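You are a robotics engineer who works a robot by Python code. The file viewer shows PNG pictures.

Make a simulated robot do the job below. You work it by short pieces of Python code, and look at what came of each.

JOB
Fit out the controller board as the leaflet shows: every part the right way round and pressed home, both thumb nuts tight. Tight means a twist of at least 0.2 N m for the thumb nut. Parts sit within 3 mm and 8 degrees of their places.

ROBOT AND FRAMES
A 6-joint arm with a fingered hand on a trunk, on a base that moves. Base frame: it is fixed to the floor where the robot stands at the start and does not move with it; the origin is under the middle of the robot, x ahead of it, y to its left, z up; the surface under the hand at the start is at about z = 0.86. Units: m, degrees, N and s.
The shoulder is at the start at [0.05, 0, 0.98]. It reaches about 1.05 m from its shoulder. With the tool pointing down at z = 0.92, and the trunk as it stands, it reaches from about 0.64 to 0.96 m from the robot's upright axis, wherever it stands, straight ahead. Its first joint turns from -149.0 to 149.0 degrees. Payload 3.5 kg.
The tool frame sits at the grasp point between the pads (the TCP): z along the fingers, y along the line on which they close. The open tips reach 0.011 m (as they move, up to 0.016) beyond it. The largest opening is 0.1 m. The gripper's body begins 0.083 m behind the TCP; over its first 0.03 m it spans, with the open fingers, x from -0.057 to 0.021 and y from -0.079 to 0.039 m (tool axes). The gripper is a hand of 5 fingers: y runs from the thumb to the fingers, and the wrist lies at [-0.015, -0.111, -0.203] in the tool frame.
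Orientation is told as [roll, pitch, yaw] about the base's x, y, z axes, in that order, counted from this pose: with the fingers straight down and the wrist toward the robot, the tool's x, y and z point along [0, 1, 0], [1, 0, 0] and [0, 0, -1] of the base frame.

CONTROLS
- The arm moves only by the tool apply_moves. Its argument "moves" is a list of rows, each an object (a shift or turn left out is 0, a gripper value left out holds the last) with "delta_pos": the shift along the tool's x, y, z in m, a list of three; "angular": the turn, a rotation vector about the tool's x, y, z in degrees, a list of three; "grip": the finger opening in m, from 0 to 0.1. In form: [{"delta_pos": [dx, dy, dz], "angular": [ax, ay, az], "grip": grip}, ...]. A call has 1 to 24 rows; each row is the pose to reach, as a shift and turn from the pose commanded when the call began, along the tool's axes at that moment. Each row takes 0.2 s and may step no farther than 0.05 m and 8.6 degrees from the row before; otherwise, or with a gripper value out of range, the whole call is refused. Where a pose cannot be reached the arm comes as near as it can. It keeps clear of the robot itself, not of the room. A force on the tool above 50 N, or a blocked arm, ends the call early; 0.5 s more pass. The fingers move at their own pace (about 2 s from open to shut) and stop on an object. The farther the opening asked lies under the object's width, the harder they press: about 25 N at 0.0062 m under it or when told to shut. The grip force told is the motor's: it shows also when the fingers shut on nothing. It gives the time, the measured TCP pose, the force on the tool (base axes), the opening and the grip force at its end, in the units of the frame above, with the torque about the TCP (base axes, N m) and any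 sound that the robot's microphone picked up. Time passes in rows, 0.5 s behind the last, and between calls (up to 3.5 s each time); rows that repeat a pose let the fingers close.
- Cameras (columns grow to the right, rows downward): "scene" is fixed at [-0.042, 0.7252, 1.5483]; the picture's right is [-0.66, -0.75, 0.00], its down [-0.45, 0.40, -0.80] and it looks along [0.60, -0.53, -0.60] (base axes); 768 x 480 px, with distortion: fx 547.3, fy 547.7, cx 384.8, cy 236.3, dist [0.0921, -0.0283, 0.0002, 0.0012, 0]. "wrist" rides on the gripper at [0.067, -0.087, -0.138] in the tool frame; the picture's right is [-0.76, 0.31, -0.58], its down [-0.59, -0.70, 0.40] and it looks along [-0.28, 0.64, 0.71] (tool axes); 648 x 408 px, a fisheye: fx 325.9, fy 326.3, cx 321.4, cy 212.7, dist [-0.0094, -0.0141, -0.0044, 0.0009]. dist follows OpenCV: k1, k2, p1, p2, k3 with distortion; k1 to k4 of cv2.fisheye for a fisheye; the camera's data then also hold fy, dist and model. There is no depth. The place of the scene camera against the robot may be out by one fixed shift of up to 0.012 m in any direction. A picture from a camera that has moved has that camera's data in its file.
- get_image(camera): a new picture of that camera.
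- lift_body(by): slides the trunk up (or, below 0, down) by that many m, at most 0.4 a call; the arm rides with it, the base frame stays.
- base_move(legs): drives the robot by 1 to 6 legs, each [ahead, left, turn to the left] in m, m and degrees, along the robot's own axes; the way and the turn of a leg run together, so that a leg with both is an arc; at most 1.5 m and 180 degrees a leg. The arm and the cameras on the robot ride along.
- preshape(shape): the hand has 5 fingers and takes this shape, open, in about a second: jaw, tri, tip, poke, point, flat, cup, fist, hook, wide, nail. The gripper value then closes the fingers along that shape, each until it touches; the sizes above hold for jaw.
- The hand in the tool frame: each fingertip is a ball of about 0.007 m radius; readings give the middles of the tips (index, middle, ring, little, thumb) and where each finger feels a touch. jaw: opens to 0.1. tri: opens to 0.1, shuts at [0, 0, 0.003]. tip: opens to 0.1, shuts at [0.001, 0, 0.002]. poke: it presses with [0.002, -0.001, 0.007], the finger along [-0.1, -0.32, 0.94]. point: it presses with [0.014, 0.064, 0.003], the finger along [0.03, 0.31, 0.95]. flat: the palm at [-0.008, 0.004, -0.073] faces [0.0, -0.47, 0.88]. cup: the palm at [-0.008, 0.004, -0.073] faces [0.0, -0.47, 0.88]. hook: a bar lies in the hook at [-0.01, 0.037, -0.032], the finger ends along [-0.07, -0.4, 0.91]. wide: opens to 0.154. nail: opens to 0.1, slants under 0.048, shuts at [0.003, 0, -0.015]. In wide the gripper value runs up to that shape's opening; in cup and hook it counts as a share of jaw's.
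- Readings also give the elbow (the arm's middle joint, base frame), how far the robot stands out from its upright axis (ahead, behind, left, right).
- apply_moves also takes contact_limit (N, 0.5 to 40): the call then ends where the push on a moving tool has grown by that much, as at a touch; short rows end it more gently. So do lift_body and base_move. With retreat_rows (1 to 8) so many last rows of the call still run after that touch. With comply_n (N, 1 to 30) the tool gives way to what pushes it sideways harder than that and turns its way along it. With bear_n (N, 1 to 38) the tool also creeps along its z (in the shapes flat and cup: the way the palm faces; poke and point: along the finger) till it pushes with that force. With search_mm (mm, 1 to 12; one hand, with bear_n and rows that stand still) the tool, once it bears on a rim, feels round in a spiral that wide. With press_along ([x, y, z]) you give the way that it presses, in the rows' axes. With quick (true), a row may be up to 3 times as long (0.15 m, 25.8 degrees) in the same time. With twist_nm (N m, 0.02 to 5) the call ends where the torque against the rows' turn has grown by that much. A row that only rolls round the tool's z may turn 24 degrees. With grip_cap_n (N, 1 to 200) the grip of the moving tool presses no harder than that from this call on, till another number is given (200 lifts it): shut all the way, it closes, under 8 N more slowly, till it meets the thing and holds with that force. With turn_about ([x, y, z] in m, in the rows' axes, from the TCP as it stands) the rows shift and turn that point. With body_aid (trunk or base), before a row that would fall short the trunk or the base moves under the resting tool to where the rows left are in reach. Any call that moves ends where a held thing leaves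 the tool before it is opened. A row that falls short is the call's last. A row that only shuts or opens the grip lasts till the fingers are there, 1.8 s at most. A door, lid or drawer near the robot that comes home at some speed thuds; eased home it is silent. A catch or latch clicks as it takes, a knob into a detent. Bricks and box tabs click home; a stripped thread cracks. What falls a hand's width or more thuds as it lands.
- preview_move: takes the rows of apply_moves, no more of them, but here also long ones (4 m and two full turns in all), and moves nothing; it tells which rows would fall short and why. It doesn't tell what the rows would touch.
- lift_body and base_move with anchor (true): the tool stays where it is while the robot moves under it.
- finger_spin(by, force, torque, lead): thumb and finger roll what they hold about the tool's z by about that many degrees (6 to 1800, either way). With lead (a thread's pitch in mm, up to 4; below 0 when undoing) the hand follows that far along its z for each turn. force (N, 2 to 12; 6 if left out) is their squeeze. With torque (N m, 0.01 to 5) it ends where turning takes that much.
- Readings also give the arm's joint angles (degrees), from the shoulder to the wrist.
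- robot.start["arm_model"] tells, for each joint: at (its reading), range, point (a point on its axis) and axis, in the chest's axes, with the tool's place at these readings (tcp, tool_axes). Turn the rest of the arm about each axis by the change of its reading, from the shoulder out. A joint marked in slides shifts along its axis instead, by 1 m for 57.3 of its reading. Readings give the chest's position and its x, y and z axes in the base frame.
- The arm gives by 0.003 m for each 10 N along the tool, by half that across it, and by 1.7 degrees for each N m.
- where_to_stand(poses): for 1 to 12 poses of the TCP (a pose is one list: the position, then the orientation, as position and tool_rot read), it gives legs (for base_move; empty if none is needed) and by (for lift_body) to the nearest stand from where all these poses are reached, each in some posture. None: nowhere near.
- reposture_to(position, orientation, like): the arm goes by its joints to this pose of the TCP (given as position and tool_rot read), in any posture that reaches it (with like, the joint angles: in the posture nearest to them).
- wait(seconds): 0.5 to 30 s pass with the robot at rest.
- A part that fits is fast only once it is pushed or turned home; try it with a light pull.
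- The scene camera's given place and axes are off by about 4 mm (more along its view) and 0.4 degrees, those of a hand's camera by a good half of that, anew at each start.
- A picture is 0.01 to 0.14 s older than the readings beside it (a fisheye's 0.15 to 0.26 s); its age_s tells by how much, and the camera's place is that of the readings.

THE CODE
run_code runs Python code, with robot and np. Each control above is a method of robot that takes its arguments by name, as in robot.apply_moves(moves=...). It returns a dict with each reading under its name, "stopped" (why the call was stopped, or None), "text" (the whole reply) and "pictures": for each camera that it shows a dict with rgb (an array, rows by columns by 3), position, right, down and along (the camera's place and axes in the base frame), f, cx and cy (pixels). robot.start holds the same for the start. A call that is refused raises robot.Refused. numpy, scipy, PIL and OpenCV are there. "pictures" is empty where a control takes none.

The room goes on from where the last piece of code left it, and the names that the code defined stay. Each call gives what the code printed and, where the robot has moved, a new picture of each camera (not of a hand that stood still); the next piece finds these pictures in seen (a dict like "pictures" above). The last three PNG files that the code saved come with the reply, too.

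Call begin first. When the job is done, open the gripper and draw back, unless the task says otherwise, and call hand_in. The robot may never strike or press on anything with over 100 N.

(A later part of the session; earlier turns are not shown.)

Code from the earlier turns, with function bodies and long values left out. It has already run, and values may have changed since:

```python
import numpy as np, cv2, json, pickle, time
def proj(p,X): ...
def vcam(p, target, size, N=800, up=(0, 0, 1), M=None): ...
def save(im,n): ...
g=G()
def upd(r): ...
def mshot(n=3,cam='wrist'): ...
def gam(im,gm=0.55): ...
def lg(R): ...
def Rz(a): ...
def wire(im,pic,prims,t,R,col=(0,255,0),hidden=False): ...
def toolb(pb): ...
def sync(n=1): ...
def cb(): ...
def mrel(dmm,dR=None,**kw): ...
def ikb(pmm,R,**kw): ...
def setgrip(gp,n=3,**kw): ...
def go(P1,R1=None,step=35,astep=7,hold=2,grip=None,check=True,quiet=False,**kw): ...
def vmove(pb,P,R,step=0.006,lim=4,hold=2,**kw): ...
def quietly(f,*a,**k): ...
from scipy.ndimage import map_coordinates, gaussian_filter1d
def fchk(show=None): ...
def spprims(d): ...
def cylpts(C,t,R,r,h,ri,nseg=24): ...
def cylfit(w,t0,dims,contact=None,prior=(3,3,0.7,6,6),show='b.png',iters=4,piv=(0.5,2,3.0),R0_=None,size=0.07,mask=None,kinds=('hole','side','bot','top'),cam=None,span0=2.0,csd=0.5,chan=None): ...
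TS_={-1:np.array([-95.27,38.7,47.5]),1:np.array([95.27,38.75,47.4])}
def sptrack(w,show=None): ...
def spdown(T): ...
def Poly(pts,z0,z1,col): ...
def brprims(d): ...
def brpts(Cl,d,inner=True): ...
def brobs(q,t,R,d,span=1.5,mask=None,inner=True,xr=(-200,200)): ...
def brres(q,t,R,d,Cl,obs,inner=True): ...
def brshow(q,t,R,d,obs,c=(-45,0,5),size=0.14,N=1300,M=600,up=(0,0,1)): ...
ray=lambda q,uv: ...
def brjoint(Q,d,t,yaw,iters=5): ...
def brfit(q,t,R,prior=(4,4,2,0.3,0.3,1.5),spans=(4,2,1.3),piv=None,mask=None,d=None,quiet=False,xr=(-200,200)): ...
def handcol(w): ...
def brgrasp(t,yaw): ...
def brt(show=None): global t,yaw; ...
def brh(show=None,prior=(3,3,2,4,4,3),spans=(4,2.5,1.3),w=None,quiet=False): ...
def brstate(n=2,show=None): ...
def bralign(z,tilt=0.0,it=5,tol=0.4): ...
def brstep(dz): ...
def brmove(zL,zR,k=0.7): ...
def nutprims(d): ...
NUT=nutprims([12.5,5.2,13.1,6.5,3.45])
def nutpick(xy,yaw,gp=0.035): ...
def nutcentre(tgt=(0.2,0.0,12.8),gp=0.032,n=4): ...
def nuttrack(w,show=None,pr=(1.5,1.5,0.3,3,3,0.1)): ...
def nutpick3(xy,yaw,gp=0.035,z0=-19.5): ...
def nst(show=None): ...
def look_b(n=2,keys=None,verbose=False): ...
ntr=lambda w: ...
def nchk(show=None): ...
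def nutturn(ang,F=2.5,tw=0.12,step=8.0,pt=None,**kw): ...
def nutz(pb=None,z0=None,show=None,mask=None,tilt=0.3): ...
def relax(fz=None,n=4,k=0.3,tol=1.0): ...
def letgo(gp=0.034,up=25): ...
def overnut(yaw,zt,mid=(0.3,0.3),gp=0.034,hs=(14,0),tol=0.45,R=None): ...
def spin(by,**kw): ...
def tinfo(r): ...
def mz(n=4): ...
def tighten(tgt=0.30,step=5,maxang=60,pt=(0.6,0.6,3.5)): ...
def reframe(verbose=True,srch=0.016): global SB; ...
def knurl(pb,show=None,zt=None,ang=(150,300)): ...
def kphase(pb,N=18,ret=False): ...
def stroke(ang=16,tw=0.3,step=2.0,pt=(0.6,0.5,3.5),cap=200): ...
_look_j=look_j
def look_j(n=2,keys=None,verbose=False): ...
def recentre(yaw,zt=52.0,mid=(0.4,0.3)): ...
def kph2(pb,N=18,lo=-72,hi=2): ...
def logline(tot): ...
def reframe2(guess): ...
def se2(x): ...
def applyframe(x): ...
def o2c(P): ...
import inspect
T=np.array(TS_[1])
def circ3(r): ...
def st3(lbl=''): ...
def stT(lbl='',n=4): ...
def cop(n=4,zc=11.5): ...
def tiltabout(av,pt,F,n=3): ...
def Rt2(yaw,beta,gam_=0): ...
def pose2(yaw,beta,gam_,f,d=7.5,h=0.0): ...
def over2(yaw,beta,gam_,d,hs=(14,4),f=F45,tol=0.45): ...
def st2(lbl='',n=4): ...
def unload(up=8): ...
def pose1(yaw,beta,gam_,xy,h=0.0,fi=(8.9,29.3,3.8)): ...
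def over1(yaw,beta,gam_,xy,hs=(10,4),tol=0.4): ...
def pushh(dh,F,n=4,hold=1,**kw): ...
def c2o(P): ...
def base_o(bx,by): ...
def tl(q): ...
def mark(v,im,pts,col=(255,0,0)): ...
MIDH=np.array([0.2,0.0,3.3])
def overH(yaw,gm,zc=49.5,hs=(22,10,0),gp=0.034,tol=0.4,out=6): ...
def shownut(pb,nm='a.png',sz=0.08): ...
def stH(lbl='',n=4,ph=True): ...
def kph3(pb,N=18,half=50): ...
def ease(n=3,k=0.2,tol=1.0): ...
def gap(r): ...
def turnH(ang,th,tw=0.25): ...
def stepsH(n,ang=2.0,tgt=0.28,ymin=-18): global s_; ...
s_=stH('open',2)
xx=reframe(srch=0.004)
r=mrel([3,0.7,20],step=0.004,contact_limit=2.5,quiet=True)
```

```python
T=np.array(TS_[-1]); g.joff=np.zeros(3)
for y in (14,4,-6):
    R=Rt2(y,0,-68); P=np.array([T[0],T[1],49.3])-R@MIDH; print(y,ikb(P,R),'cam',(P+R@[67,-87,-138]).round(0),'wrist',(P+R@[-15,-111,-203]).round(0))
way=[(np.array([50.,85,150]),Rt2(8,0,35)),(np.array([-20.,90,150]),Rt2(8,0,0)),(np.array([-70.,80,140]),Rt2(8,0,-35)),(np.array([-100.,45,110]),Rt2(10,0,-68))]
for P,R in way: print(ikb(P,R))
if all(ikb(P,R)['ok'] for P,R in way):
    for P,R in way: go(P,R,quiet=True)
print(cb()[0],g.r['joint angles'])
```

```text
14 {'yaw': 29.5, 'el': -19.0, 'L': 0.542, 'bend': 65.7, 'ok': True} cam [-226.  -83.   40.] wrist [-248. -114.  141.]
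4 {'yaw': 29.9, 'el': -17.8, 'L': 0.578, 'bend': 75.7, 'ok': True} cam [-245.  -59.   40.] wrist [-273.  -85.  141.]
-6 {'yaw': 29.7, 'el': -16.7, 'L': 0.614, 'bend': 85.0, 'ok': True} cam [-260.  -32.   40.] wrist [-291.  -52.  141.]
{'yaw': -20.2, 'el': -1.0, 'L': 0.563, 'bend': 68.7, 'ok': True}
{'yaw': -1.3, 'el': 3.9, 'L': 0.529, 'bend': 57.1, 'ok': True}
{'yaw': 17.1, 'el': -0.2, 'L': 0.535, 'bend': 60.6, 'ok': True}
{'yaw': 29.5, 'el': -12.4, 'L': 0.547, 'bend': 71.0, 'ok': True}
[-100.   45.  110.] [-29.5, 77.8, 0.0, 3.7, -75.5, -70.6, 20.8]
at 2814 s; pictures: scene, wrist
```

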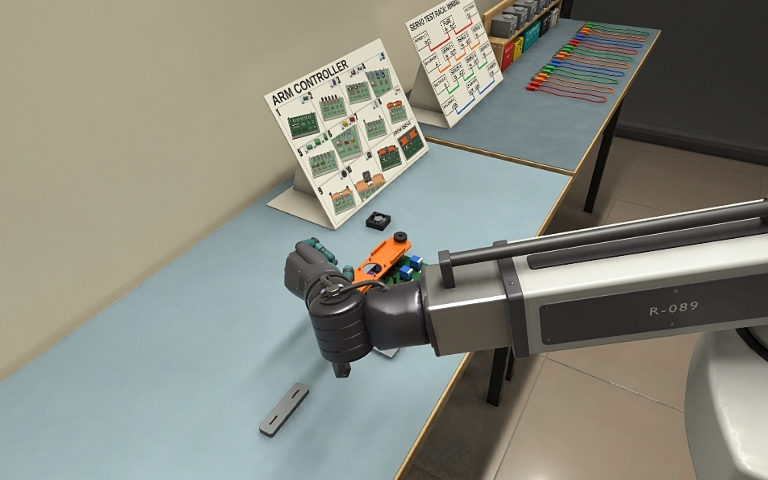

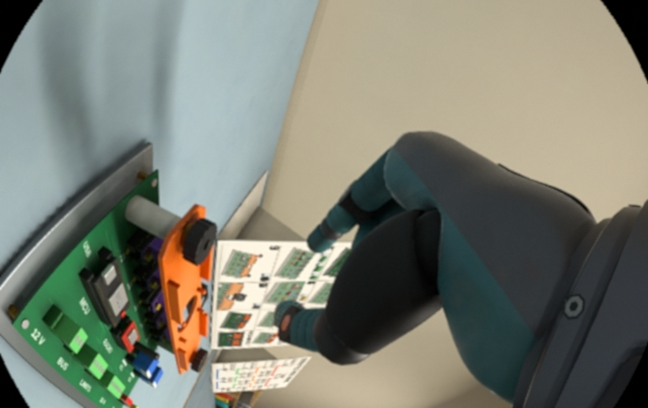

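```python
R=Rt2(12,0,-68); P=np.array([T[0],T[1],49.3])-R@MIDH
for h in (58,40,26):
    go(P+[0,0,h]-np.r_[g.joff[:2],0],R,quiet=True,grip=0.035)
    for i in range(2): pb=_look_j(3,verbose=True)
    p,Rt=toolb(pb); print(h,(p*1e3-P).round(2),lg(Rt@R.T).round(2),pb['position']*1e3)
v=vcam(pb,(T+[0,0,2])*1e-3,0.09,700); im=gam(v['rgb'],0.6); save(wire(im.copy(),v,NUT,np.array([T[0],T[1],40.0])*1e-3,np.eye(3)),'a.png')
```

```text
joint [-1.23 -1.34  0.25  0.37 -0.02  0.12] sd [0.23 0.19 0.14 0.09 0.05 0.06] 172 ['BL', 'USB', 'MCU', 'RADIO', 'V12', 'BUS', 'LIM', 'A10']
joint [-1.29 -1.36  0.32  0.38 -0.01  0.12] sd [0.24 0.19 0.14 0.09 0.05 0.06] 172 ['BL', 'USB', 'MCU', 'RADIO', 'V12', 'BUS', 'LIM', 'A10']
58 [-2.15 -1.19 59.22] [ 0.46 -0.02  0.33] [-231.3151  -79.4588  104.6119]
joint [-1.21  0.77 -2.26  0.01  0.1   0.06] sd [0.85 0.73 0.37 0.18 0.1  0.2 ] 146 ['USB']
joint [-2.32 -0.47 -1.88  0.51  0.12  0.12] sd [0.27 0.18 0.14 0.09 0.06 0.08] 142 ['BL', 'USB', 'MCU', 'RADIO', 'V12', 'BUS', 'LIM']
40 [-1.28  0.69 41.26] [0.54 0.05 0.35] [-230.4317  -77.5984   86.6339]
joint [-2.09 -0.32 -0.33  0.49  0.22  0.1 ] sd [0.29 0.18 0.13 0.1  0.06 0.12] 140 ['BL', 'USB', 'MCU', 'RADIO', 'V12', 'BUS']
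joint [-2.1  -0.32 -0.33  0.49  0.21  0.1 ] sd [0.29 0.18 0.13 0.1  0.06 0.12] 139 ['BL', 'USB', 'MCU', 'RADIO', 'V12', 'BUS']
26 [-0.61 -0.3  27.18] [0.49 0.16 0.33] [-229.8089  -78.5583   72.9343]
at 2816 s; pictures: scene, wrist, a.png
```

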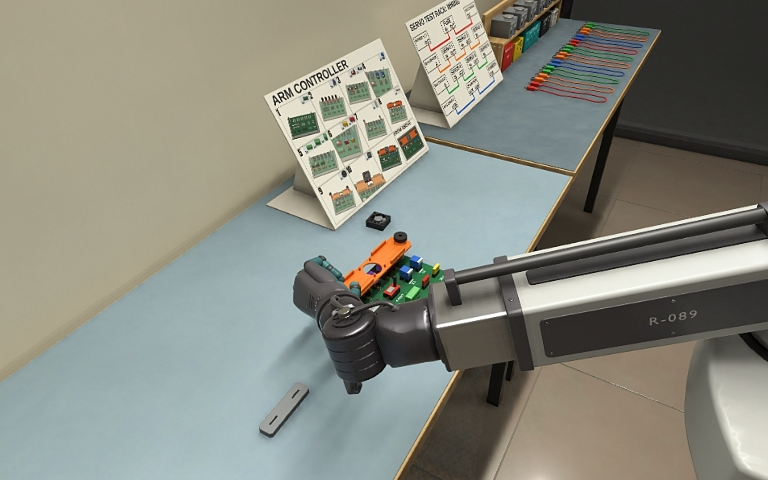

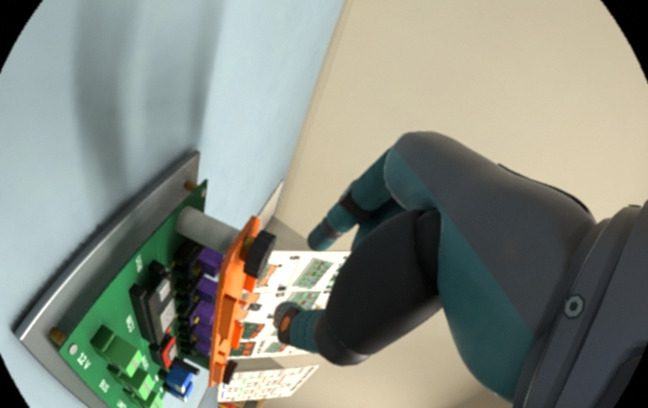

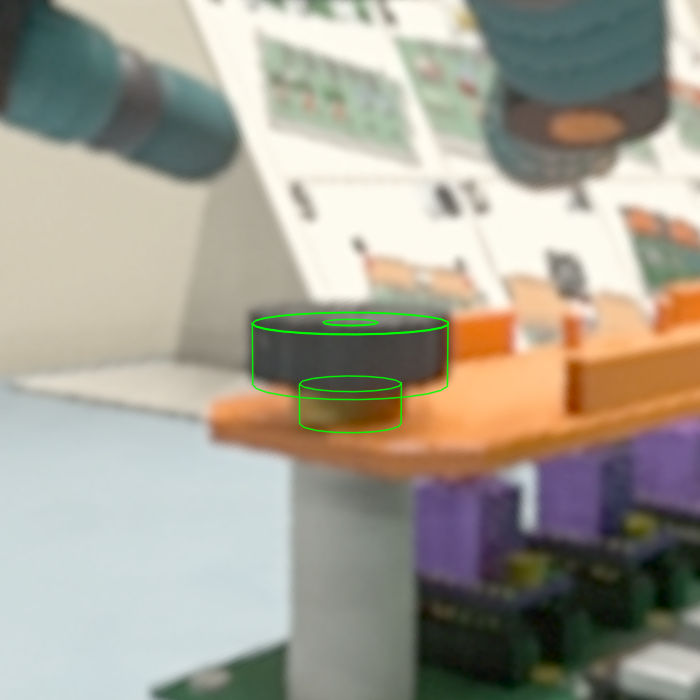

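```python
P=np.array([T[0],T[1],50.5])-R@(MIDH+[0,0,-0.7])
r=vmove(pb,P+[0,0,12],R,step=0.004,lim=2.0); print(r['stopped'])
for i in range(2): pb=_look_j(3,verbose=True)
p,Rt=toolb(pb); print((p*1e3-P).round(2),(cb()[0]-P).round(2))
def showside(pb,nm='a.png',sz=0.07,z0=41.3):
    v=vcam(pb,(T+[0,0,2])*1e-3,sz,700); im=gam(v['rgb'],0.6); save(np.hstack([im,wire(im.copy(),v,NUT,np.array([T[0],T[1],z0])*1e-3,np.eye(3))]),nm)
showside(pb)
```

```text
None
joint [-2.59 -0.26 -0.64  0.74 -0.09  0.12] sd [0.27 0.14 0.11 0.09 0.07 0.16] 100 ['BL', 'USB', 'MCU', 'V12', 'BUS']
joint [-2.57 -0.2  -0.72  0.69 -0.09  0.12] sd [0.28 0.15 0.12 0.09 0.07 0.16] 99 ['BL', 'USB', 'MCU', 'V12', 'BUS']
[ 0.31 -0.5  12.71] [ 2.6   0.59 10.82]
at 2817 s; pictures: scene, wrist, a.png
```

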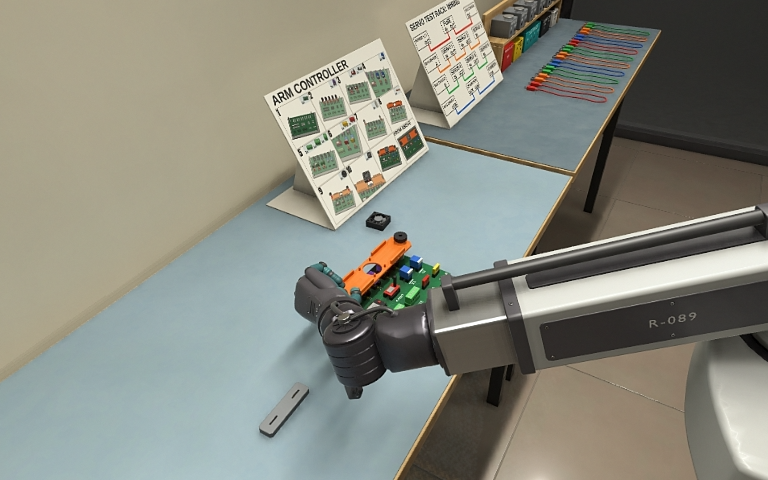

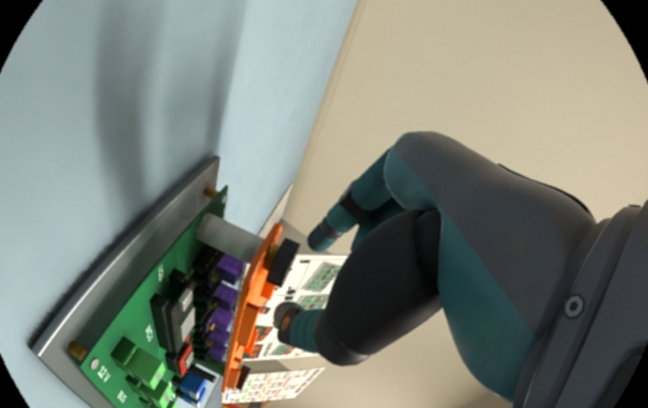

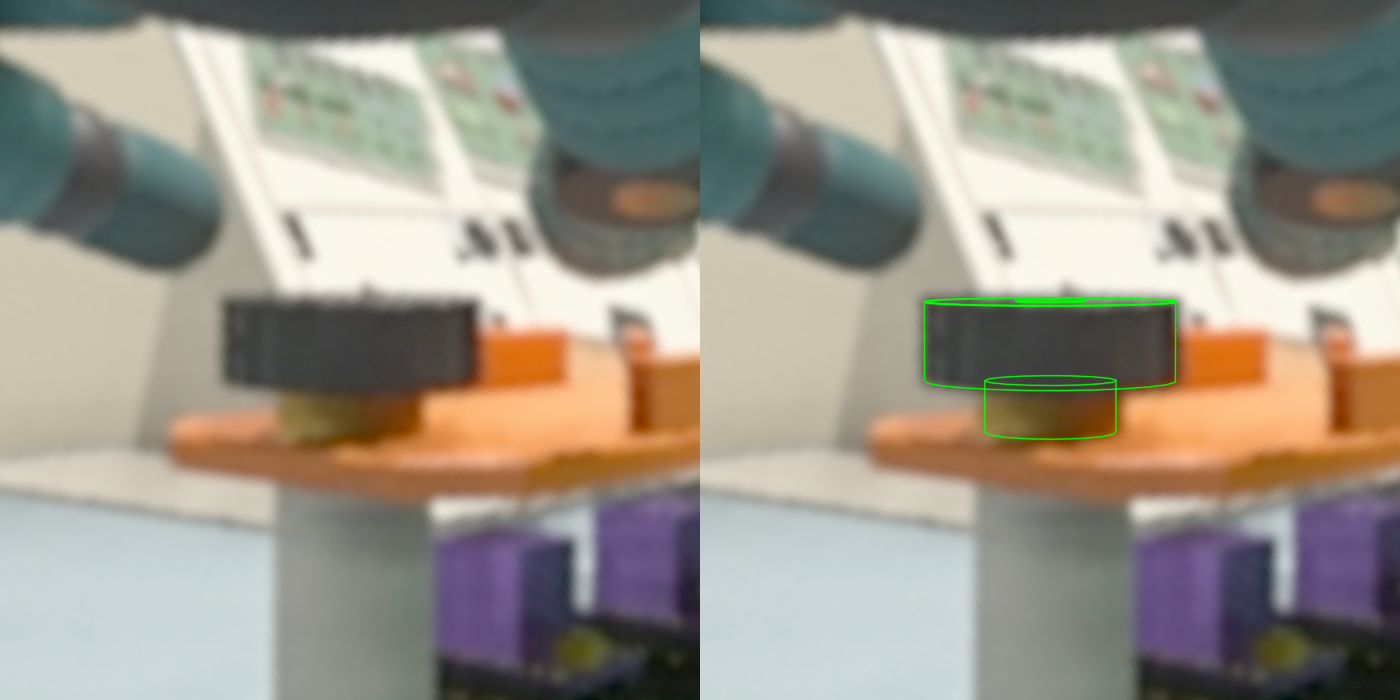

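```python
src=inspect.getsource(stH).replace('49.3','50.4'); exec(src)
r=vmove(pb,P+[0,0,0.3],R,step=0.003,lim=2.0); print(r['stopped'],tinfo(r))
for i in range(2): pb=_look_j(3,verbose=True)
p,Rt=toolb(pb); print((p*1e3-P).round(2),(cb()[0]-P).round(2))
s_=stH('open',2,ph=False); showside(g.pbl)
```

```text
None gf 0.2 w 36.4 F [-0.2  0.3 -0.4] M [0.02, 0.02, 0.01] touch [None, None, None]
joint [-1.61 -0.2  -1.4   0.81 -0.27 -0.02] sd [0.28 0.11 0.13 0.11 0.06 0.26] 89 ['BL', 'USB', 'MCU', 'V12']
joint [-1.66  0.   -1.77  0.58 -0.38 -0.03] sd [0.27 0.12 0.15 0.11 0.07 0.25] 88 ['BL', 'USB', 'MCU', 'V12']
[-0.59  0.16 -0.79] [ 2.29  1.08 -1.59]
open yaw 12.0 TWIST 0.005 F [-0.1  0.   0. ] gf 0 w 36.4 nut [-1.5 -1.   3.7] ph  True
    balls [[0.6, 26.3, -1.7], [-0.5, -25.3, -0.7]] touch [None, None, None]
at 2820 s; pictures: scene, wrist, a.png
```

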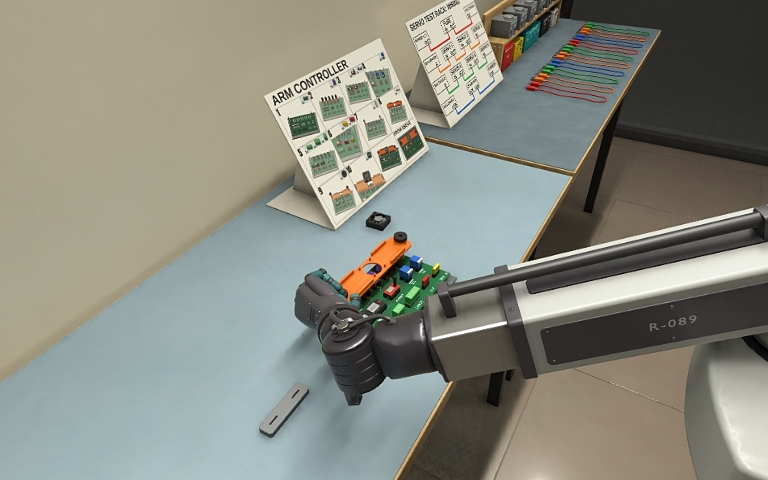

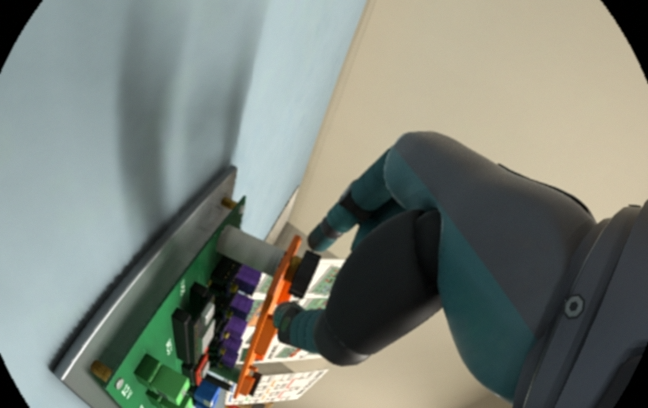

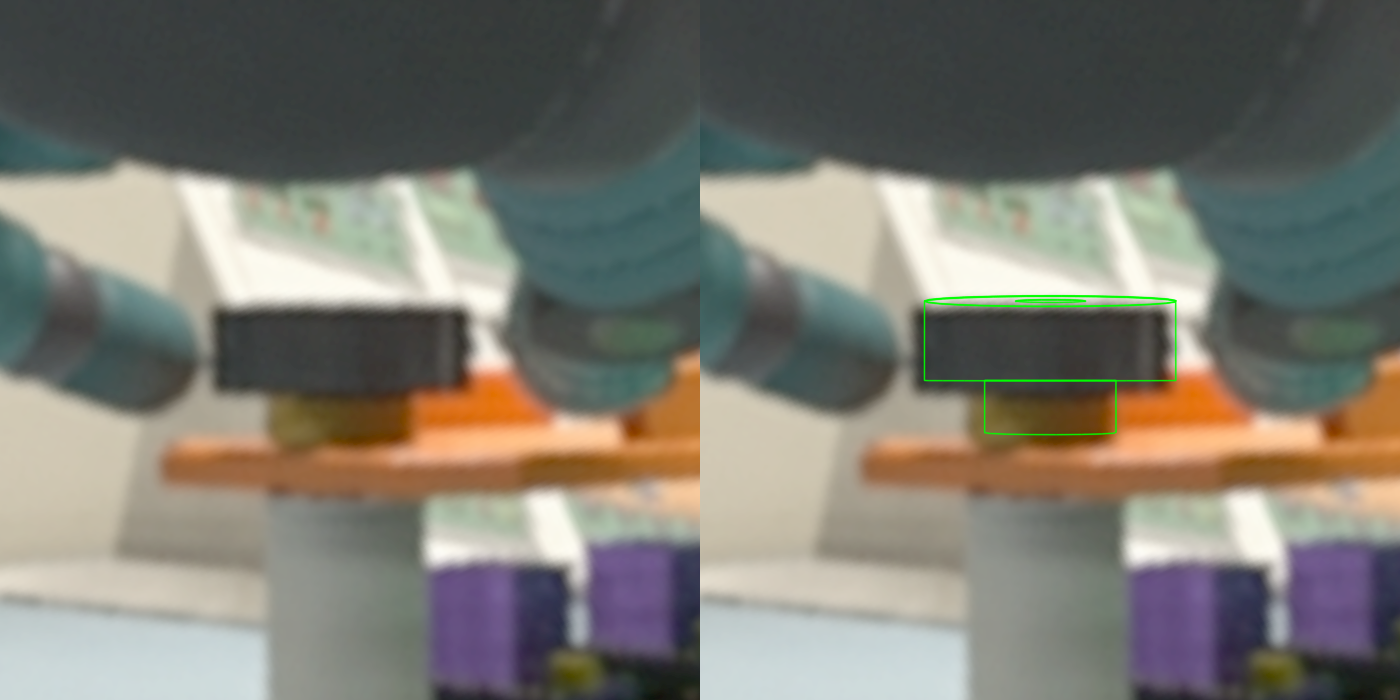

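```python
r=quietly(mrel,[0,0.4,0.6],hold=3,quiet=True,contact_limit=2)
r=setgrip(0.0,9,grip_cap_n=4); r=upd(robot.wait(seconds=0.8)); print('gap %.1f'%gap(r),tinfo(r),(np.array(r['mean force'])@g.BR).round(1))
if np.abs(r['mean force']).max()>1.5: print(ease(2))
for cap in (7,10,13,16,19,22,26):
    r=setgrip(0.0,4,grip_cap_n=cap); r=upd(robot.wait(seconds=0.8)); print(cap,'gap %.1f'%gap(r),tinfo(r),(np.array(r['mean force'])@g.BR).round(1))
    if gap(r)<29 or np.abs(r['mean force']).max()>4: break
    if np.abs(r['mean force']).max()>1.8: print(ease(1))
s_=stH('full',3,ph=False); showside(g.pbl,z0=40.3)
```

```text
gap 36.2 gf 3.8 w 23.9 F [ 0.4 -0.1 -0.2] M [0.02, 0.04, 0.0] touch [[0.6, 12.8, 1.1], None, [-0.2, -13.1, 3.0]] [ 0.1 -0.7  0.3]
7 gap 33.2 gf 7.0 w 24.1 F [ 0.3 -0.3 -1.2] M [0.01, -0.01, -0.03] touch [[1.0, 12.0, 1.7], None, [0.7, -12.2, 2.8]] [ 0.6 -0.7 -0.1]
10 gap 32.8 gf 9.4 w 23.5 F [ 0.9 -0.5  0.6] M [0.04, 0.0, -0.02] touch [[0.5, 13.0, 1.8], None, [0.5, -12.8, 3.2]] [ 0.5 -0.9  0.2]
13 gap 32.8 gf 12.8 w 23.6 F [ 0.5 -0.9  0.5] M [-0.02, -0.01, -0.03] touch [[1.1, 12.3, 1.7], None, [-0.2, -12.8, 2.7]] [ 0.6 -0.9 -0.2]
16 gap 32.5 gf 16.0 w 22.4 F [ 1.3 -2.1  1.9] M [0.0, 0.0, -0.02] touch [[1.9, 12.2, 1.3], None, [-0.2, -12.0, 3.1]] [ 2.  -1.7  1.9]
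[ 2.0726 -1.7954  2.05  ]
19 gap 33.0 gf 18.8 w 21.8 F [ 1.2  0.1 -0.4] M [0.01, 0.01, 0.0] touch [[1.5, 11.9, 1.2], None, [0.8, -11.9, 3.0]] [ 1.2 -0.   0.3]
22 gap 32.6 gf 22.6 w 18.5 F [ 0.9 -0.1  0.9] M [-0.02, -0.04, -0.07] touch [[1.9, 12.2, 1.1], None, [1.1, -11.9, 3.1]] [0.8 0.6 1.4]
26 gap 31.3 gf 24.3 w 17.7 F [ 0.5 -0.1 -0.1] M [0.0, 0.01, -0.04] touch [[1.3, 11.7, 0.6], None, [1.5, -12.5, 3.0]] [ 1.  -0.   0.3]
full yaw 11.9 TWIST -0.054 F [ 1.  -0.   0.3] gf 25 w 17.7 nut [-0.8 -1.   3.3] ph  True
    balls [[-0.9, 15.6, -2.2], [-2.2, -15.7, -1.3]] touch [[-2.8, 13.3, -1.0], [-1.0, -11.3, -1.6], None]
at 2839 s; pictures: scene, wrist, a.png
```

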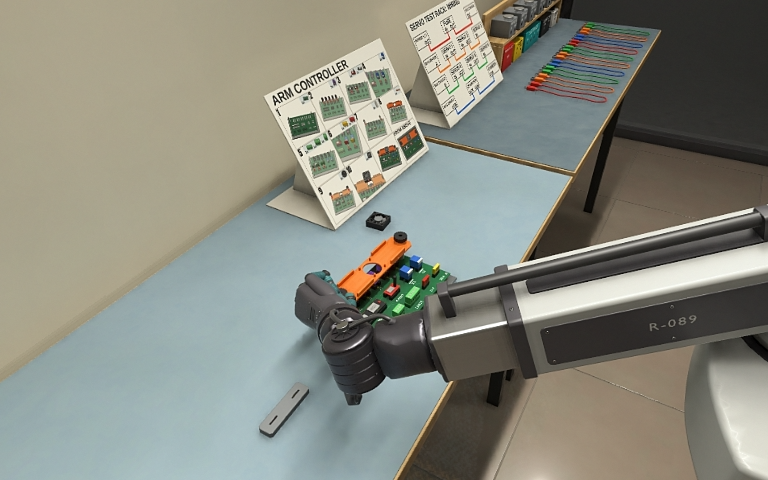

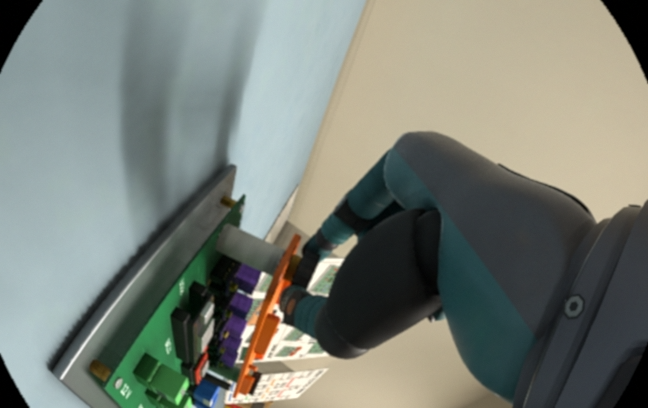

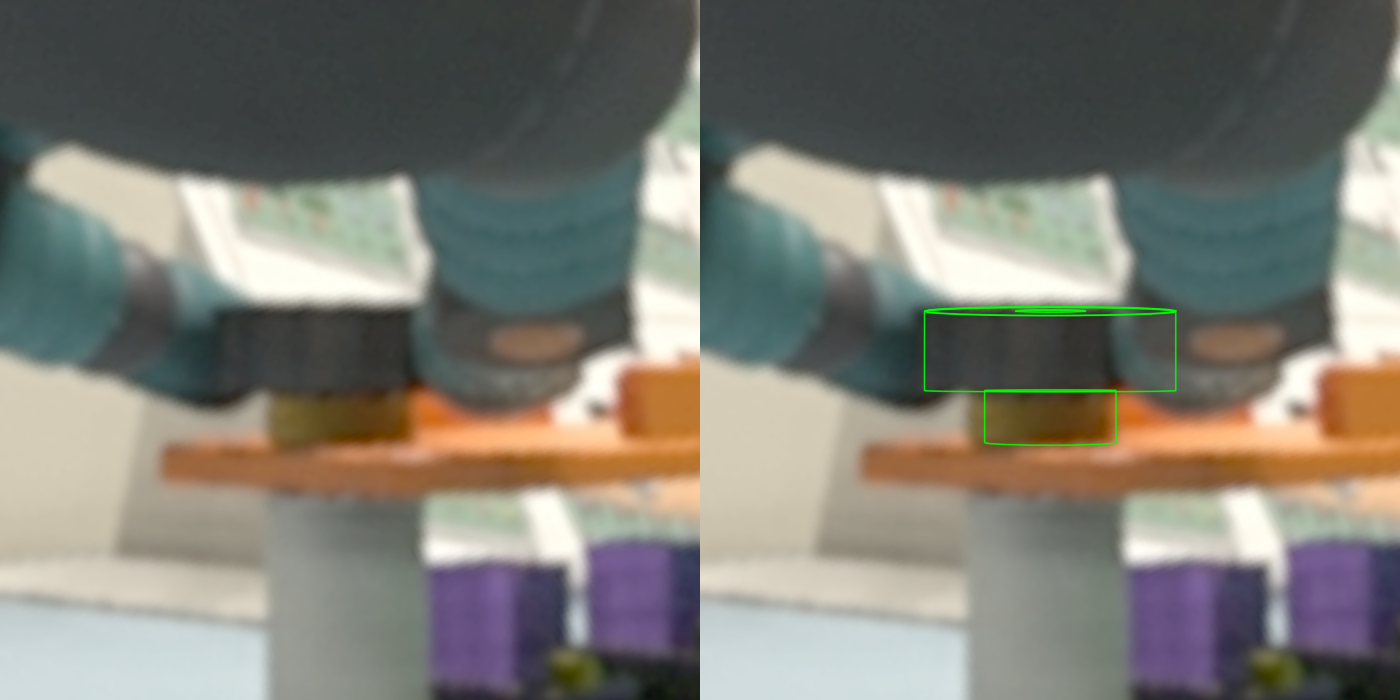

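```python
exec(src.replace('50.4','49.4'))
PIV=np.array([0.3,-0.3,2.7])
def stepsL(n,ang=2.0,tgt=0.29,ymin=-16):
    global s_
    for k in range(n):
        r=turnH(ang,PIV); s_=stH(n=4,ph=False)
        bad=[]
        if r['hs'] or r['stopped']: bad.append('event')
        if s_['M']>tgt: bad.append('target')
        if abs(s_['F']).max()>4.5: bad.append('force')
        if any(t is None for t in s_['touch'][:2]): bad.append('no touch')
        elif max(abs(t[2]) for t in s_['touch'][:2])>2.8 or max(abs(t[0]) for t in s_['touch'][:2])>6.5: bad.append('drift')
        if s_['yaw']<ymin: bad.append('end')
        if bad: print('STOP',bad); return bad
        if abs(s_['F']).max()>1.8: print('   ease',ease(2).round(1))
stepsL(6); showside(g.pbl,z0=40.3)
```

```text
yaw 9.8 TWIST 0.022 F [0.2 1.4 0.2] gf 25 w 17.4 nut [ 0.7 -0.5  2.8] ph  True
    balls [[0.1, 15.1, -0.9], [-0.5, -16.1, 1.0]] touch [[-0.6, 12.7, 0.2], [-0.6, -11.5, 0.9], None]
 yaw 8.1 TWIST 0.070 F [0.  1.1 0. ] gf 24 w 16.7 nut [ 0.6 -0.6  3. ] ph  True
    balls [[-0.1, 15.2, -0.8], [-0.7, -16.0, 1.0]] touch [[-0.4, 12.9, -0.8], [-0.5, -11.6, 1.2], None]
 yaw 6.5 TWIST 0.098 F [ 0.   0.7 -0. ] gf 25 w 16.7 nut [ 1.4 -0.6  3. ] ph  True
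    balls [[0.2, 15.2, -0.0], [-0.4, -16.0, 1.6]] touch [[0.2, 12.4, 0.7], [-0.2, -11.4, 1.6], None]
 yaw 4.5 TWIST 0.155 F [-0.4  1.  -1.7] gf 25 w 16.7 nut [ 1.3 -0.7  3.8] ph  True
    balls [[-0.6, 15.3, 0.1], [-1.2, -15.9, 1.8]] touch [[-0.5, 12.6, 0.4], [-0.9, -11.1, 1.6], None]
 yaw 2.6 TWIST 0.187 F [-0.4  1.3 -1.5] gf 25 w 16.7 nut [ 1.3 -0.8  3.4] ph  True
    balls [[-0.2, 15.4, 0.0], [-0.8, -15.8, 1.7]] touch [[-0.2, 12.0, 0.3], [-0.9, -12.3, 1.5], None]
 yaw 0.8 TWIST 0.218 F [-0.5  0.8 -1.2] gf 25 w 15.0 nut [ 1.6 -0.8  3.6] ph  True
    balls [[-0.3, 15.4, 0.5], [0.2, -16.0, 1.2]] touch [[-0.3, 11.8, 1.1], [-0.7, -12.2, 2.1], None]
at 2857 s; pictures: scene, wrist, a.png
```

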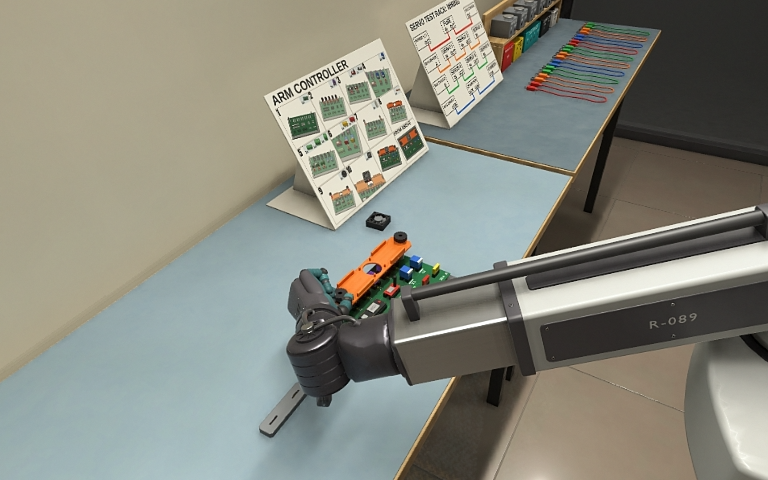

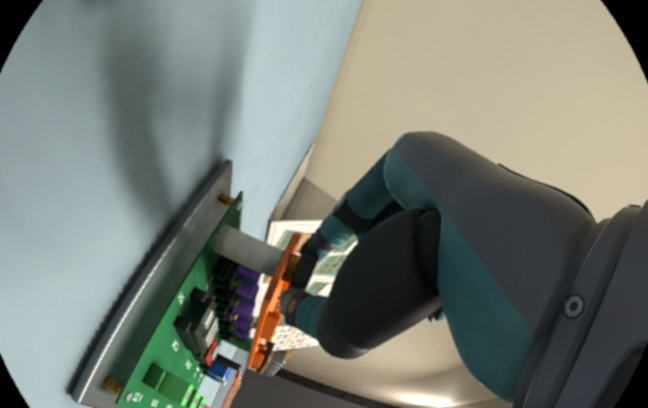

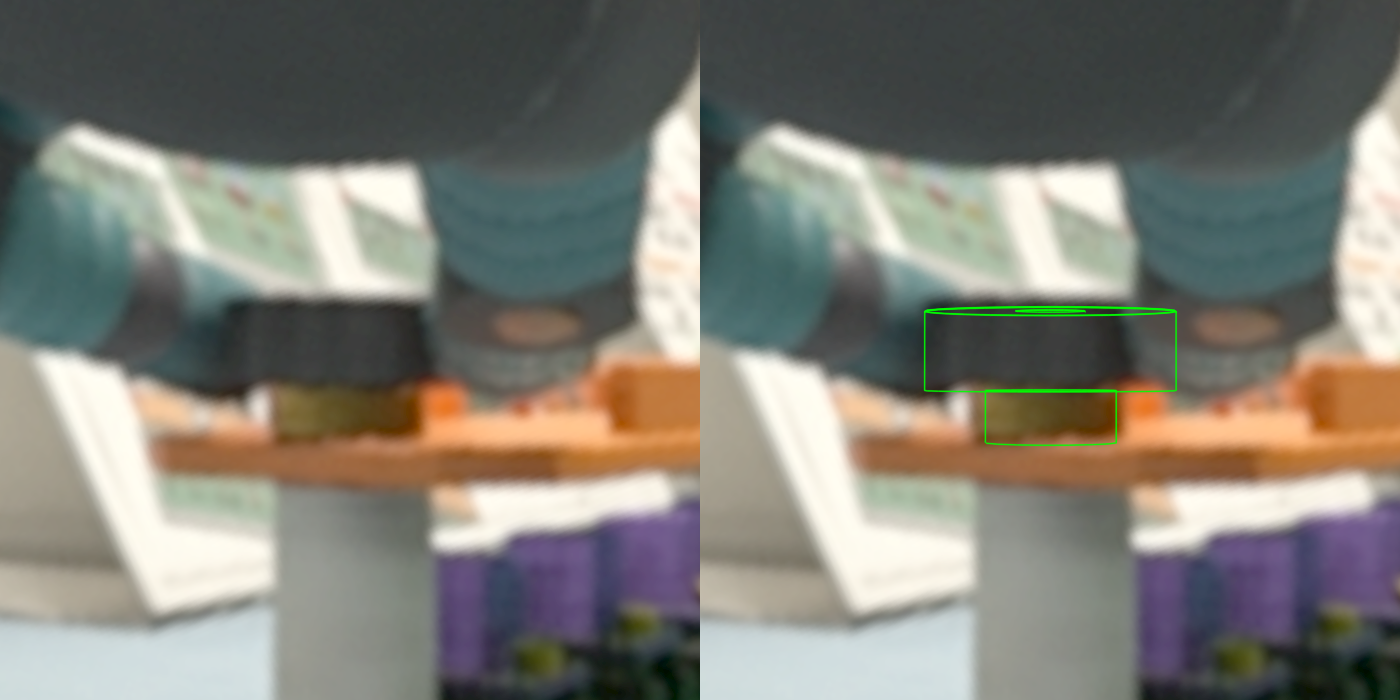

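```python
quietly(mrel,[0,0.1,-0.6],hold=1,quiet=True)
exec(src.replace('50.4','50.2'))
stepsL(4); showside(g.pbl,z0=41.0)
```

```text
yaw -1.1 TWIST 0.252 F [0.8 2.3 0.2] gf 25 w 15.0 nut [ 0.5 -0.8  3.5] ph  True
    balls [[-0.6, 15.4, -0.6], [-0.1, -16.0, 0.3]] touch [[0.3, 13.0, -0.4], [-1.4, -12.5, 0.8], None]
   ease [1.1 1.9 1.3]
 yaw -3.5 TWIST 0.245 F [-1.9 -0.3  2.2] gf 25 w 15.0 nut [ 0.8 -1.1  2.7] ph  True
    balls [[0.4, 15.7, -0.2], [-1.6, -15.6, -0.2]] touch [[0.5, 12.2, 0.0], [-0.5, -11.9, -0.1], None]
   ease [-0.3  0.9  1.2]
 yaw -5.2 TWIST 0.245 F [-0.8 -0.5 -1.7] gf 25 w 14.6 nut [ 1.4 -1.7  3.2] ph  True
    balls [[0.2, 15.5, 0.3], [-1.1, -15.5, 0.9]] touch [[0.0, 12.7, 0.2], [-1.3, -12.4, 0.0], None]
 yaw -7.3 TWIST 0.242 F [-2.4 -1.3 -1.4] gf 25 w 14.6 nut [ 1.5 -1.7  2.8] ph  True
    balls [[0.6, 15.5, 0.4], [-0.7, -15.5, 0.8]] touch [[0.4, 12.4, 0.6], [-0.4, -12.4, 0.8], None]
   ease [-1.1 -0.5 -1.4]
at 2878 s; pictures: scene, wrist, a.png
```

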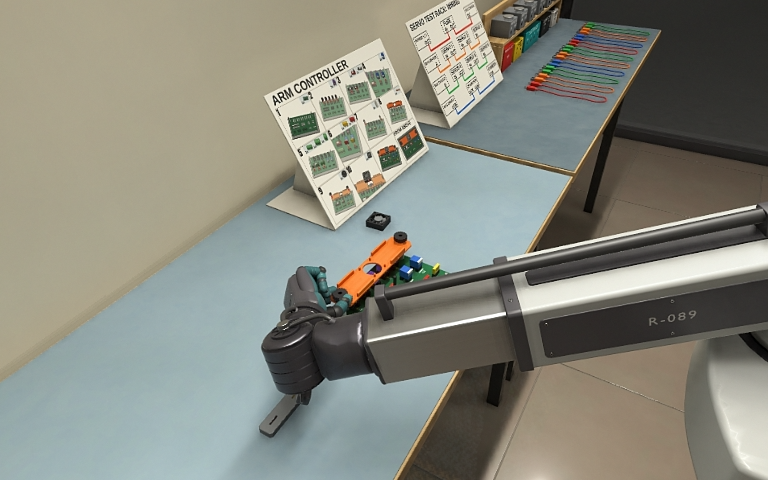

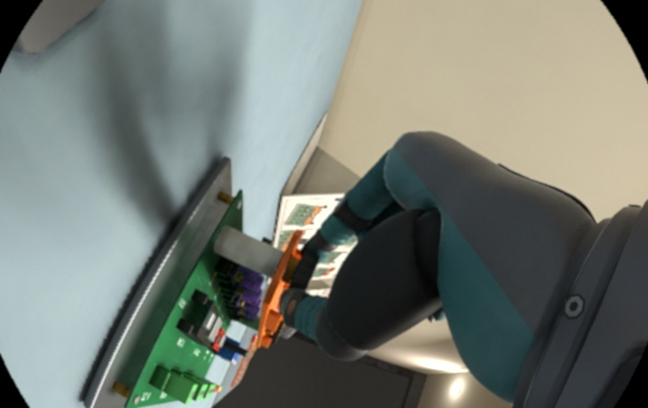

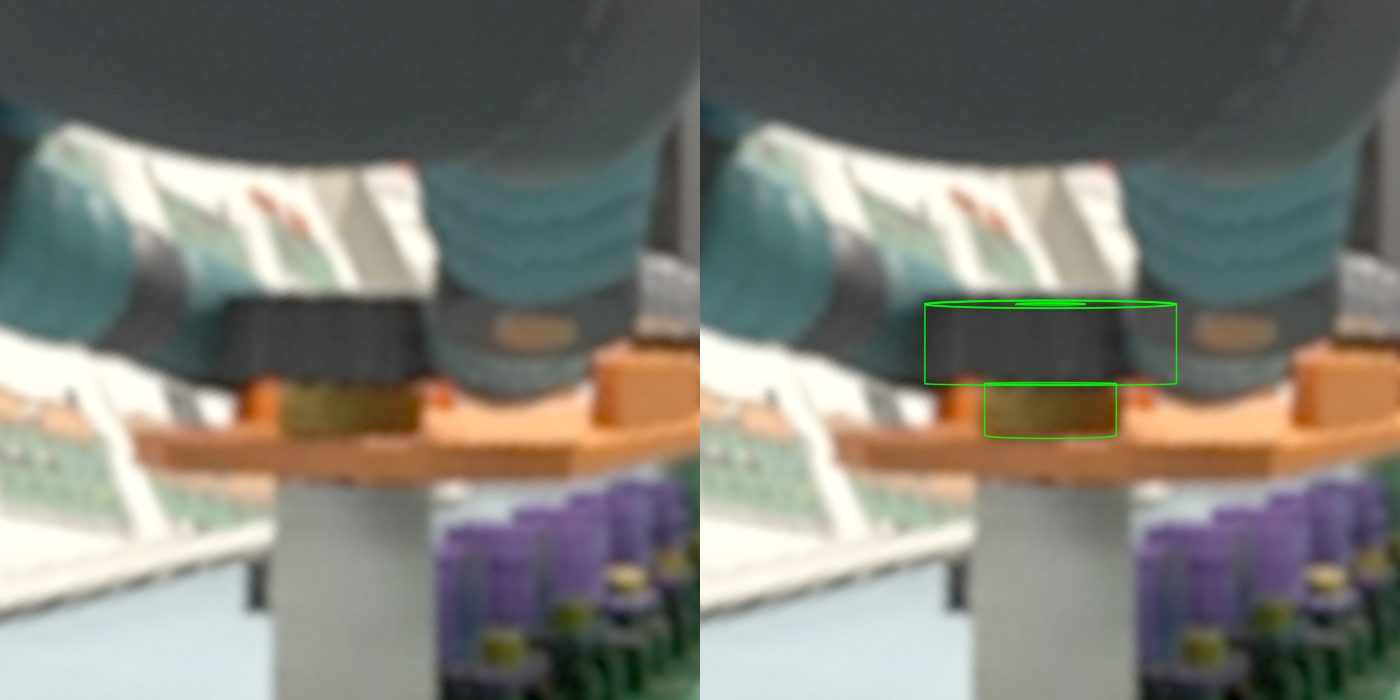

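```python
def kph4(n=12,N=18,lo=-42,hi=30,ret=False):
    pb=_look_j(n); C=pb['position']*1e3; a0=np.arctan2(C[1]-T[1],C[0]-T[0]); im=pb['rgb'].astype(float).mean(2)
    a=a0+np.radians(np.arange(lo,hi,1.0)); pr=0
    for z in np.arange(48.2,52.8,0.5):
        X=np.c_[T[0]+12.5*np.cos(a),T[1]+12.5*np.sin(a),np.full(len(a),z)]; U=proj(pb,X*1e-3); pr=pr+map_coordinates(im,[U[:,1],U[:,0]],order=3)/10
    # collar edges give the lateral zero
    raw=pr.copy(); pr=pr-gaussian_filter1d(pr,8,mode='nearest'); wv=np.hanning(len(a))**0.5; c=(pr*wv*np.exp(1j*N*a)).sum()
    e=np.array([-np.sin(a0),np.cos(a0),0]); s=np.arange(-12,12.01,0.1); X=np.array([T[0],T[1],0])+s[:,None]*e; ed=[]
    for z in (30.,33.):
        U=proj(pb,(X+[0,0,z])*1e-3); q=map_coordinates(im,[U[:,1],U[:,0]],order=3); d=abs(np.gradient(gaussian_filter1d(q,3))); L=s<-4; Rr=s>4
        ed.append((s[L][d[L].argmax()]+s[Rr][d[Rr].argmax()])/2)
    off=np.mean(ed); ph=np.degrees(np.angle(c))/N%(360/N)
    print('phase %.1f amp %.1f  lateral off %.2f -> corrected %.1f'%(ph,abs(c),off,(ph-np.degrees(off/12.5))%20), np.round(ed,2)); return pb,raw,a
pb,raw,a=kph4(); print(raw.round(1))
v=vcam(pb,(T+[0,0,3])*1e-3,0.04,700); im=np.clip((v['rgb'].astype(float)-15)*6,0,255).astype(np.uint8); save(im,'a.png'); im0=im
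```

```text
phase 6.2 amp 19.6  lateral off 0.75 -> corrected 2.8 [1.05 0.45]
[24.8 24.4 23.9 23.4 22.9 22.6 22.3 22.1 22.  21.9 21.9 21.8 21.8 21.6 21.3 21.2 21.1 21.3 21.5 21.8 22.2 22.6 23.  23.4 23.8 24.1 24.3 24.3 24.2 24.1 24.
 23.7 23.3 22.9 22.6 22.3 22.1 22.  22.  22.1 22.2 22.5 22.9 23.4 23.8 24.2 24.6 24.9 24.8 24.6 24.3 24.  23.5 22.8 22.2 21.7 21.3 21.2 21.1 21.  20.8 20.4
 19.8 18.9 17.8 16.7 15.7 14.8 14.1 13.7 13.3 13. ]
at 2878 s; pictures: a.png
```

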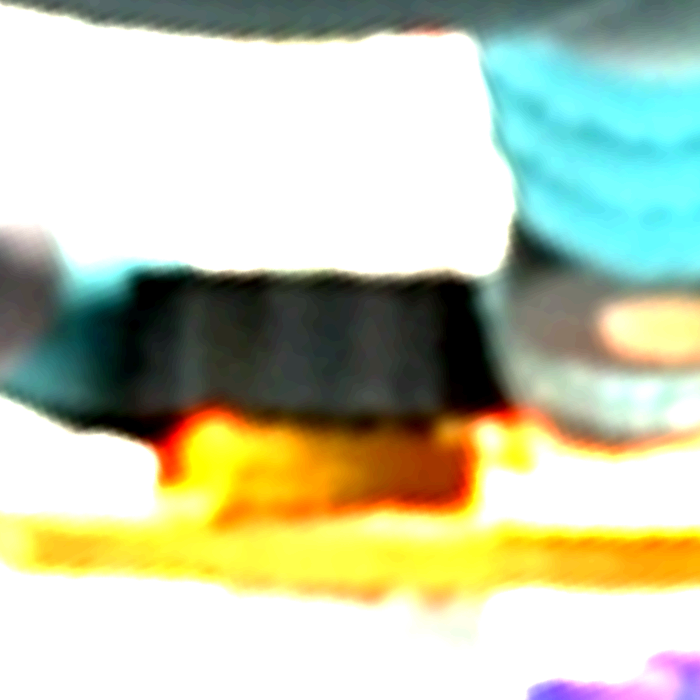

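```python
pb0=pb
def prof(rgb,pb=pb0):
    C=pb['position']*1e3; a0=np.arctan2(C[1]-T[1],C[0]-T[0]); im=rgb.astype(float).mean(2); e=np.array([-np.sin(a0),np.cos(a0),0]); d=np.array([np.cos(a0),np.sin(a0),0]); s=np.arange(-11,11.01,0.1)
    def line(zs,rad):
        pr=0
        for z in zs:
            X=np.array([T[0],T[1],z])+s[:,None]*e+np.sqrt(np.maximum(rad**2-s**2,0))[:,None]*d; U=proj(pb,X*1e-3); pr=pr+map_coordinates(im,[U[:,1],U[:,0]],order=3)/len(zs)
        return pr
    k=line(np.arange(48.5,52.6,0.5),12.5); sp=line((29.,30,31,32,33,34),7.5); dd=np.gradient(gaussian_filter1d(sp,3))
    col=line((42.5,43.,43.5,44.),6.6)
    pk=[round(s[i],1) for i in range(5,len(s)-5) if k[i]==k[max(0,i-12):i+13].max() and abs(s[i])<7]
    tr=[round(s[i],1) for i in range(5,len(s)-5) if k[i]==k[max(0,i-12):i+13].min() and abs(s[i])<7]
    L=s<-4;Rr=s>4; print('peaks',[float(x) for x in pk],'troughs',[float(x) for x in tr],'spacer edges %.2f %.2f'%(s[L][abs(dd[L]).argmax()],s[Rr][abs(dd[Rr]).argmax()])); return k
k0=prof(pb0['rgb'])
stepsL(2,ymin=-20); pb1,_,_=kph4(); k1=prof(pb1['rgb'])
v=vcam(pb1,(T+[0,0,3])*1e-3,0.04,700); im=np.clip((v['rgb'].astype(float)-15)*6,0,255).astype(np.uint8); save(np.vstack([im0[200:600],im[200:600]]),'a.png')
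```

```text
peaks [-3.3, 1.2] troughs [-5.5, -0.9, 6.3] spacer edges -7.60 8.10
 yaw -9.3 TWIST 0.246 F [ 1.3  0.2 -0. ] gf 25 w 14.7 nut [-0.5 -1.4  5. ] ph  True
    balls [[-2.2, 15.2, -0.9], [-2.1, -16.9, -0.4]] touch [[-2.5, 12.3, -0.3], [-2.9, -11.8, 0.5], None]
 yaw -11.1 TWIST 0.219 F [0.8 0.7 0.1] gf 25 w 14.7 nut [-1.  -0.5  6.7] ph  True
    balls [[-3.8, 14.3, -0.6], [-3.7, -17.8, -0.4]] touch [[-4.1, 12.0, -0.3], [-4.4, -12.3, 0.5], None]
phase 16.9 amp 11.9  lateral off -0.78 -> corrected 0.5 [-0.75 -0.8 ]
peaks [-3.2, 1.4] troughs [-5.2, -0.6, 6.2] spacer edges -7.80 8.20
at 2884 s; pictures: scene, wrist, a.png
```

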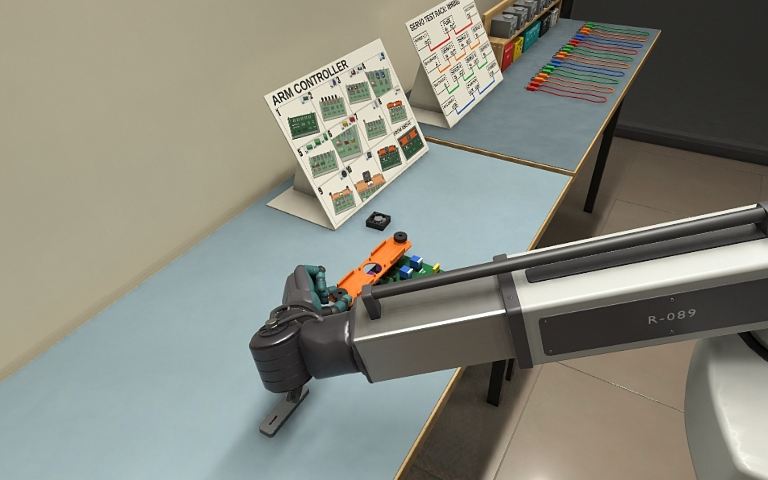

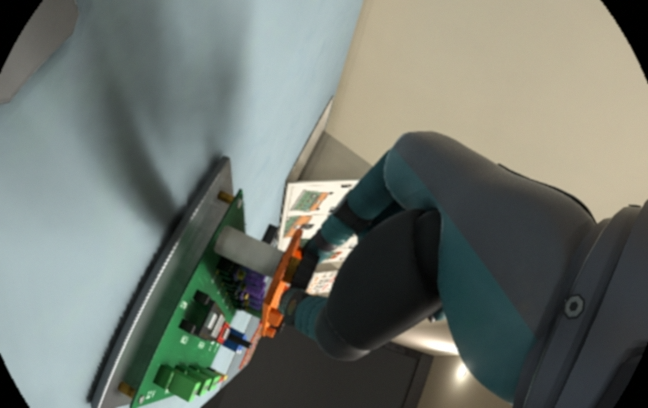

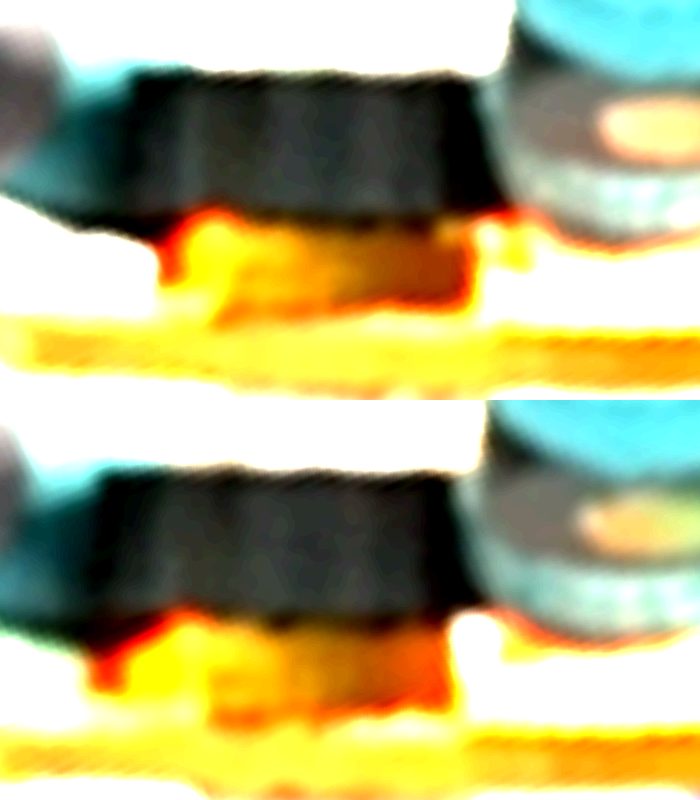

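```python
def stQ(lbl='',n=6):
    M=[];F=[];tc=[]
    for i in range(n):
        r=upd(robot.wait(seconds=0.5)); M.append(r['ft_torque']); F.append(r['mean force']); tc.append([[np.nan]*3 if a is None else np.array(a)*1e3 for a in np.array(r.get('touch',[None]*5),dtype=object)[[0,4]]])
    F=np.mean(F,0)@g.BR; Ms=np.array(M)@g.BR; Rt=cb()[1]; Mn=Ms[:,2].mean()-np.cross(Rt@PIV*1e-3,F)[2]; yw=np.degrees(np.arctan2(-Rt[0,1],Rt[1,1]))
    tm=np.array(tc,float).mean(0); tt=np.array([Rz(-yw)@Rt@(q-PIV) for q in tm])
    print(lbl,'yaw %.1f TWIST %.3f'%(yw,Mn),Ms[:,2].round(2),'F',F.round(1),'gap %.1f'%gap(r),'touch',tt.round(1).tolist())
    return dict(M=Mn,F=F,yaw=yw,tt=tt)
def stepsQ(n,ang=2.0,tgt=0.285,ymin=-17,ns=6):
    global s_
    for k in range(n):
        r=turnH(ang,PIV); s_=stQ('(end of move %.2f)'%r['ft_torque'][2],ns); bad=[]
        if r['hs'] or r['stopped']: bad.append('event')
        if s_['M']>tgt: bad.append('target')
        if abs(s_['F']).max()>4.5: bad.append('force')
        if np.isnan(s_['tt']).any() or abs(s_['tt'][:,2]).max()>2.8 or abs(s_['tt'][:,0]).max()>5: bad.append('drift')
        if s_['yaw']<ymin: bad.append('end')
        if bad: print('STOP',bad); return bad
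        if abs(s_['F']).max()>2.0: print('   ease',ease(2).round(1))
s_=stQ('now',8)
stepsQ(3); prof(mshot(12)['rgb'])
```

```text
now yaw -11.5 TWIST 0.232 [0.24 0.24 0.22 0.22 0.22 0.25 0.23 0.25] F [0.8 0.3 0.1] gap 32.0 touch [[0.4, 11.0, -1.0], [-0.7, -12.8, 0.2]]
(end of move 0.29) yaw -13.4 TWIST 0.262 [0.24 0.29 0.24 0.29 0.28 0.25] F [1.3 0.9 0.5] gap 32.0 touch [[1.1, 11.0, -1.2], [-1.0, -12.9, -0.5]]
(end of move 0.27) yaw -15.4 TWIST 0.283 [0.29 0.3  0.29 0.29 0.26 0.27] F [ 0.9 -0.   0.1] gap 31.6 touch [[1.1, 11.2, -1.2], [-0.7, -12.9, 0.2]]
(end of move 0.25) yaw -17.4 TWIST 0.225 [0.21 0.2  0.22 0.25 0.27 0.22] F [0.5 1.1 0.7] gap 31.6 touch [[1.3, 11.4, -1.0], [-0.6, -12.6, -0.0]]
STOP ['end']
peaks [-3.2, 1.7] troughs [-5.0, -0.4, 6.2] spacer edges -7.80 8.60
at 2900 s; pictures: scene, wrist
```

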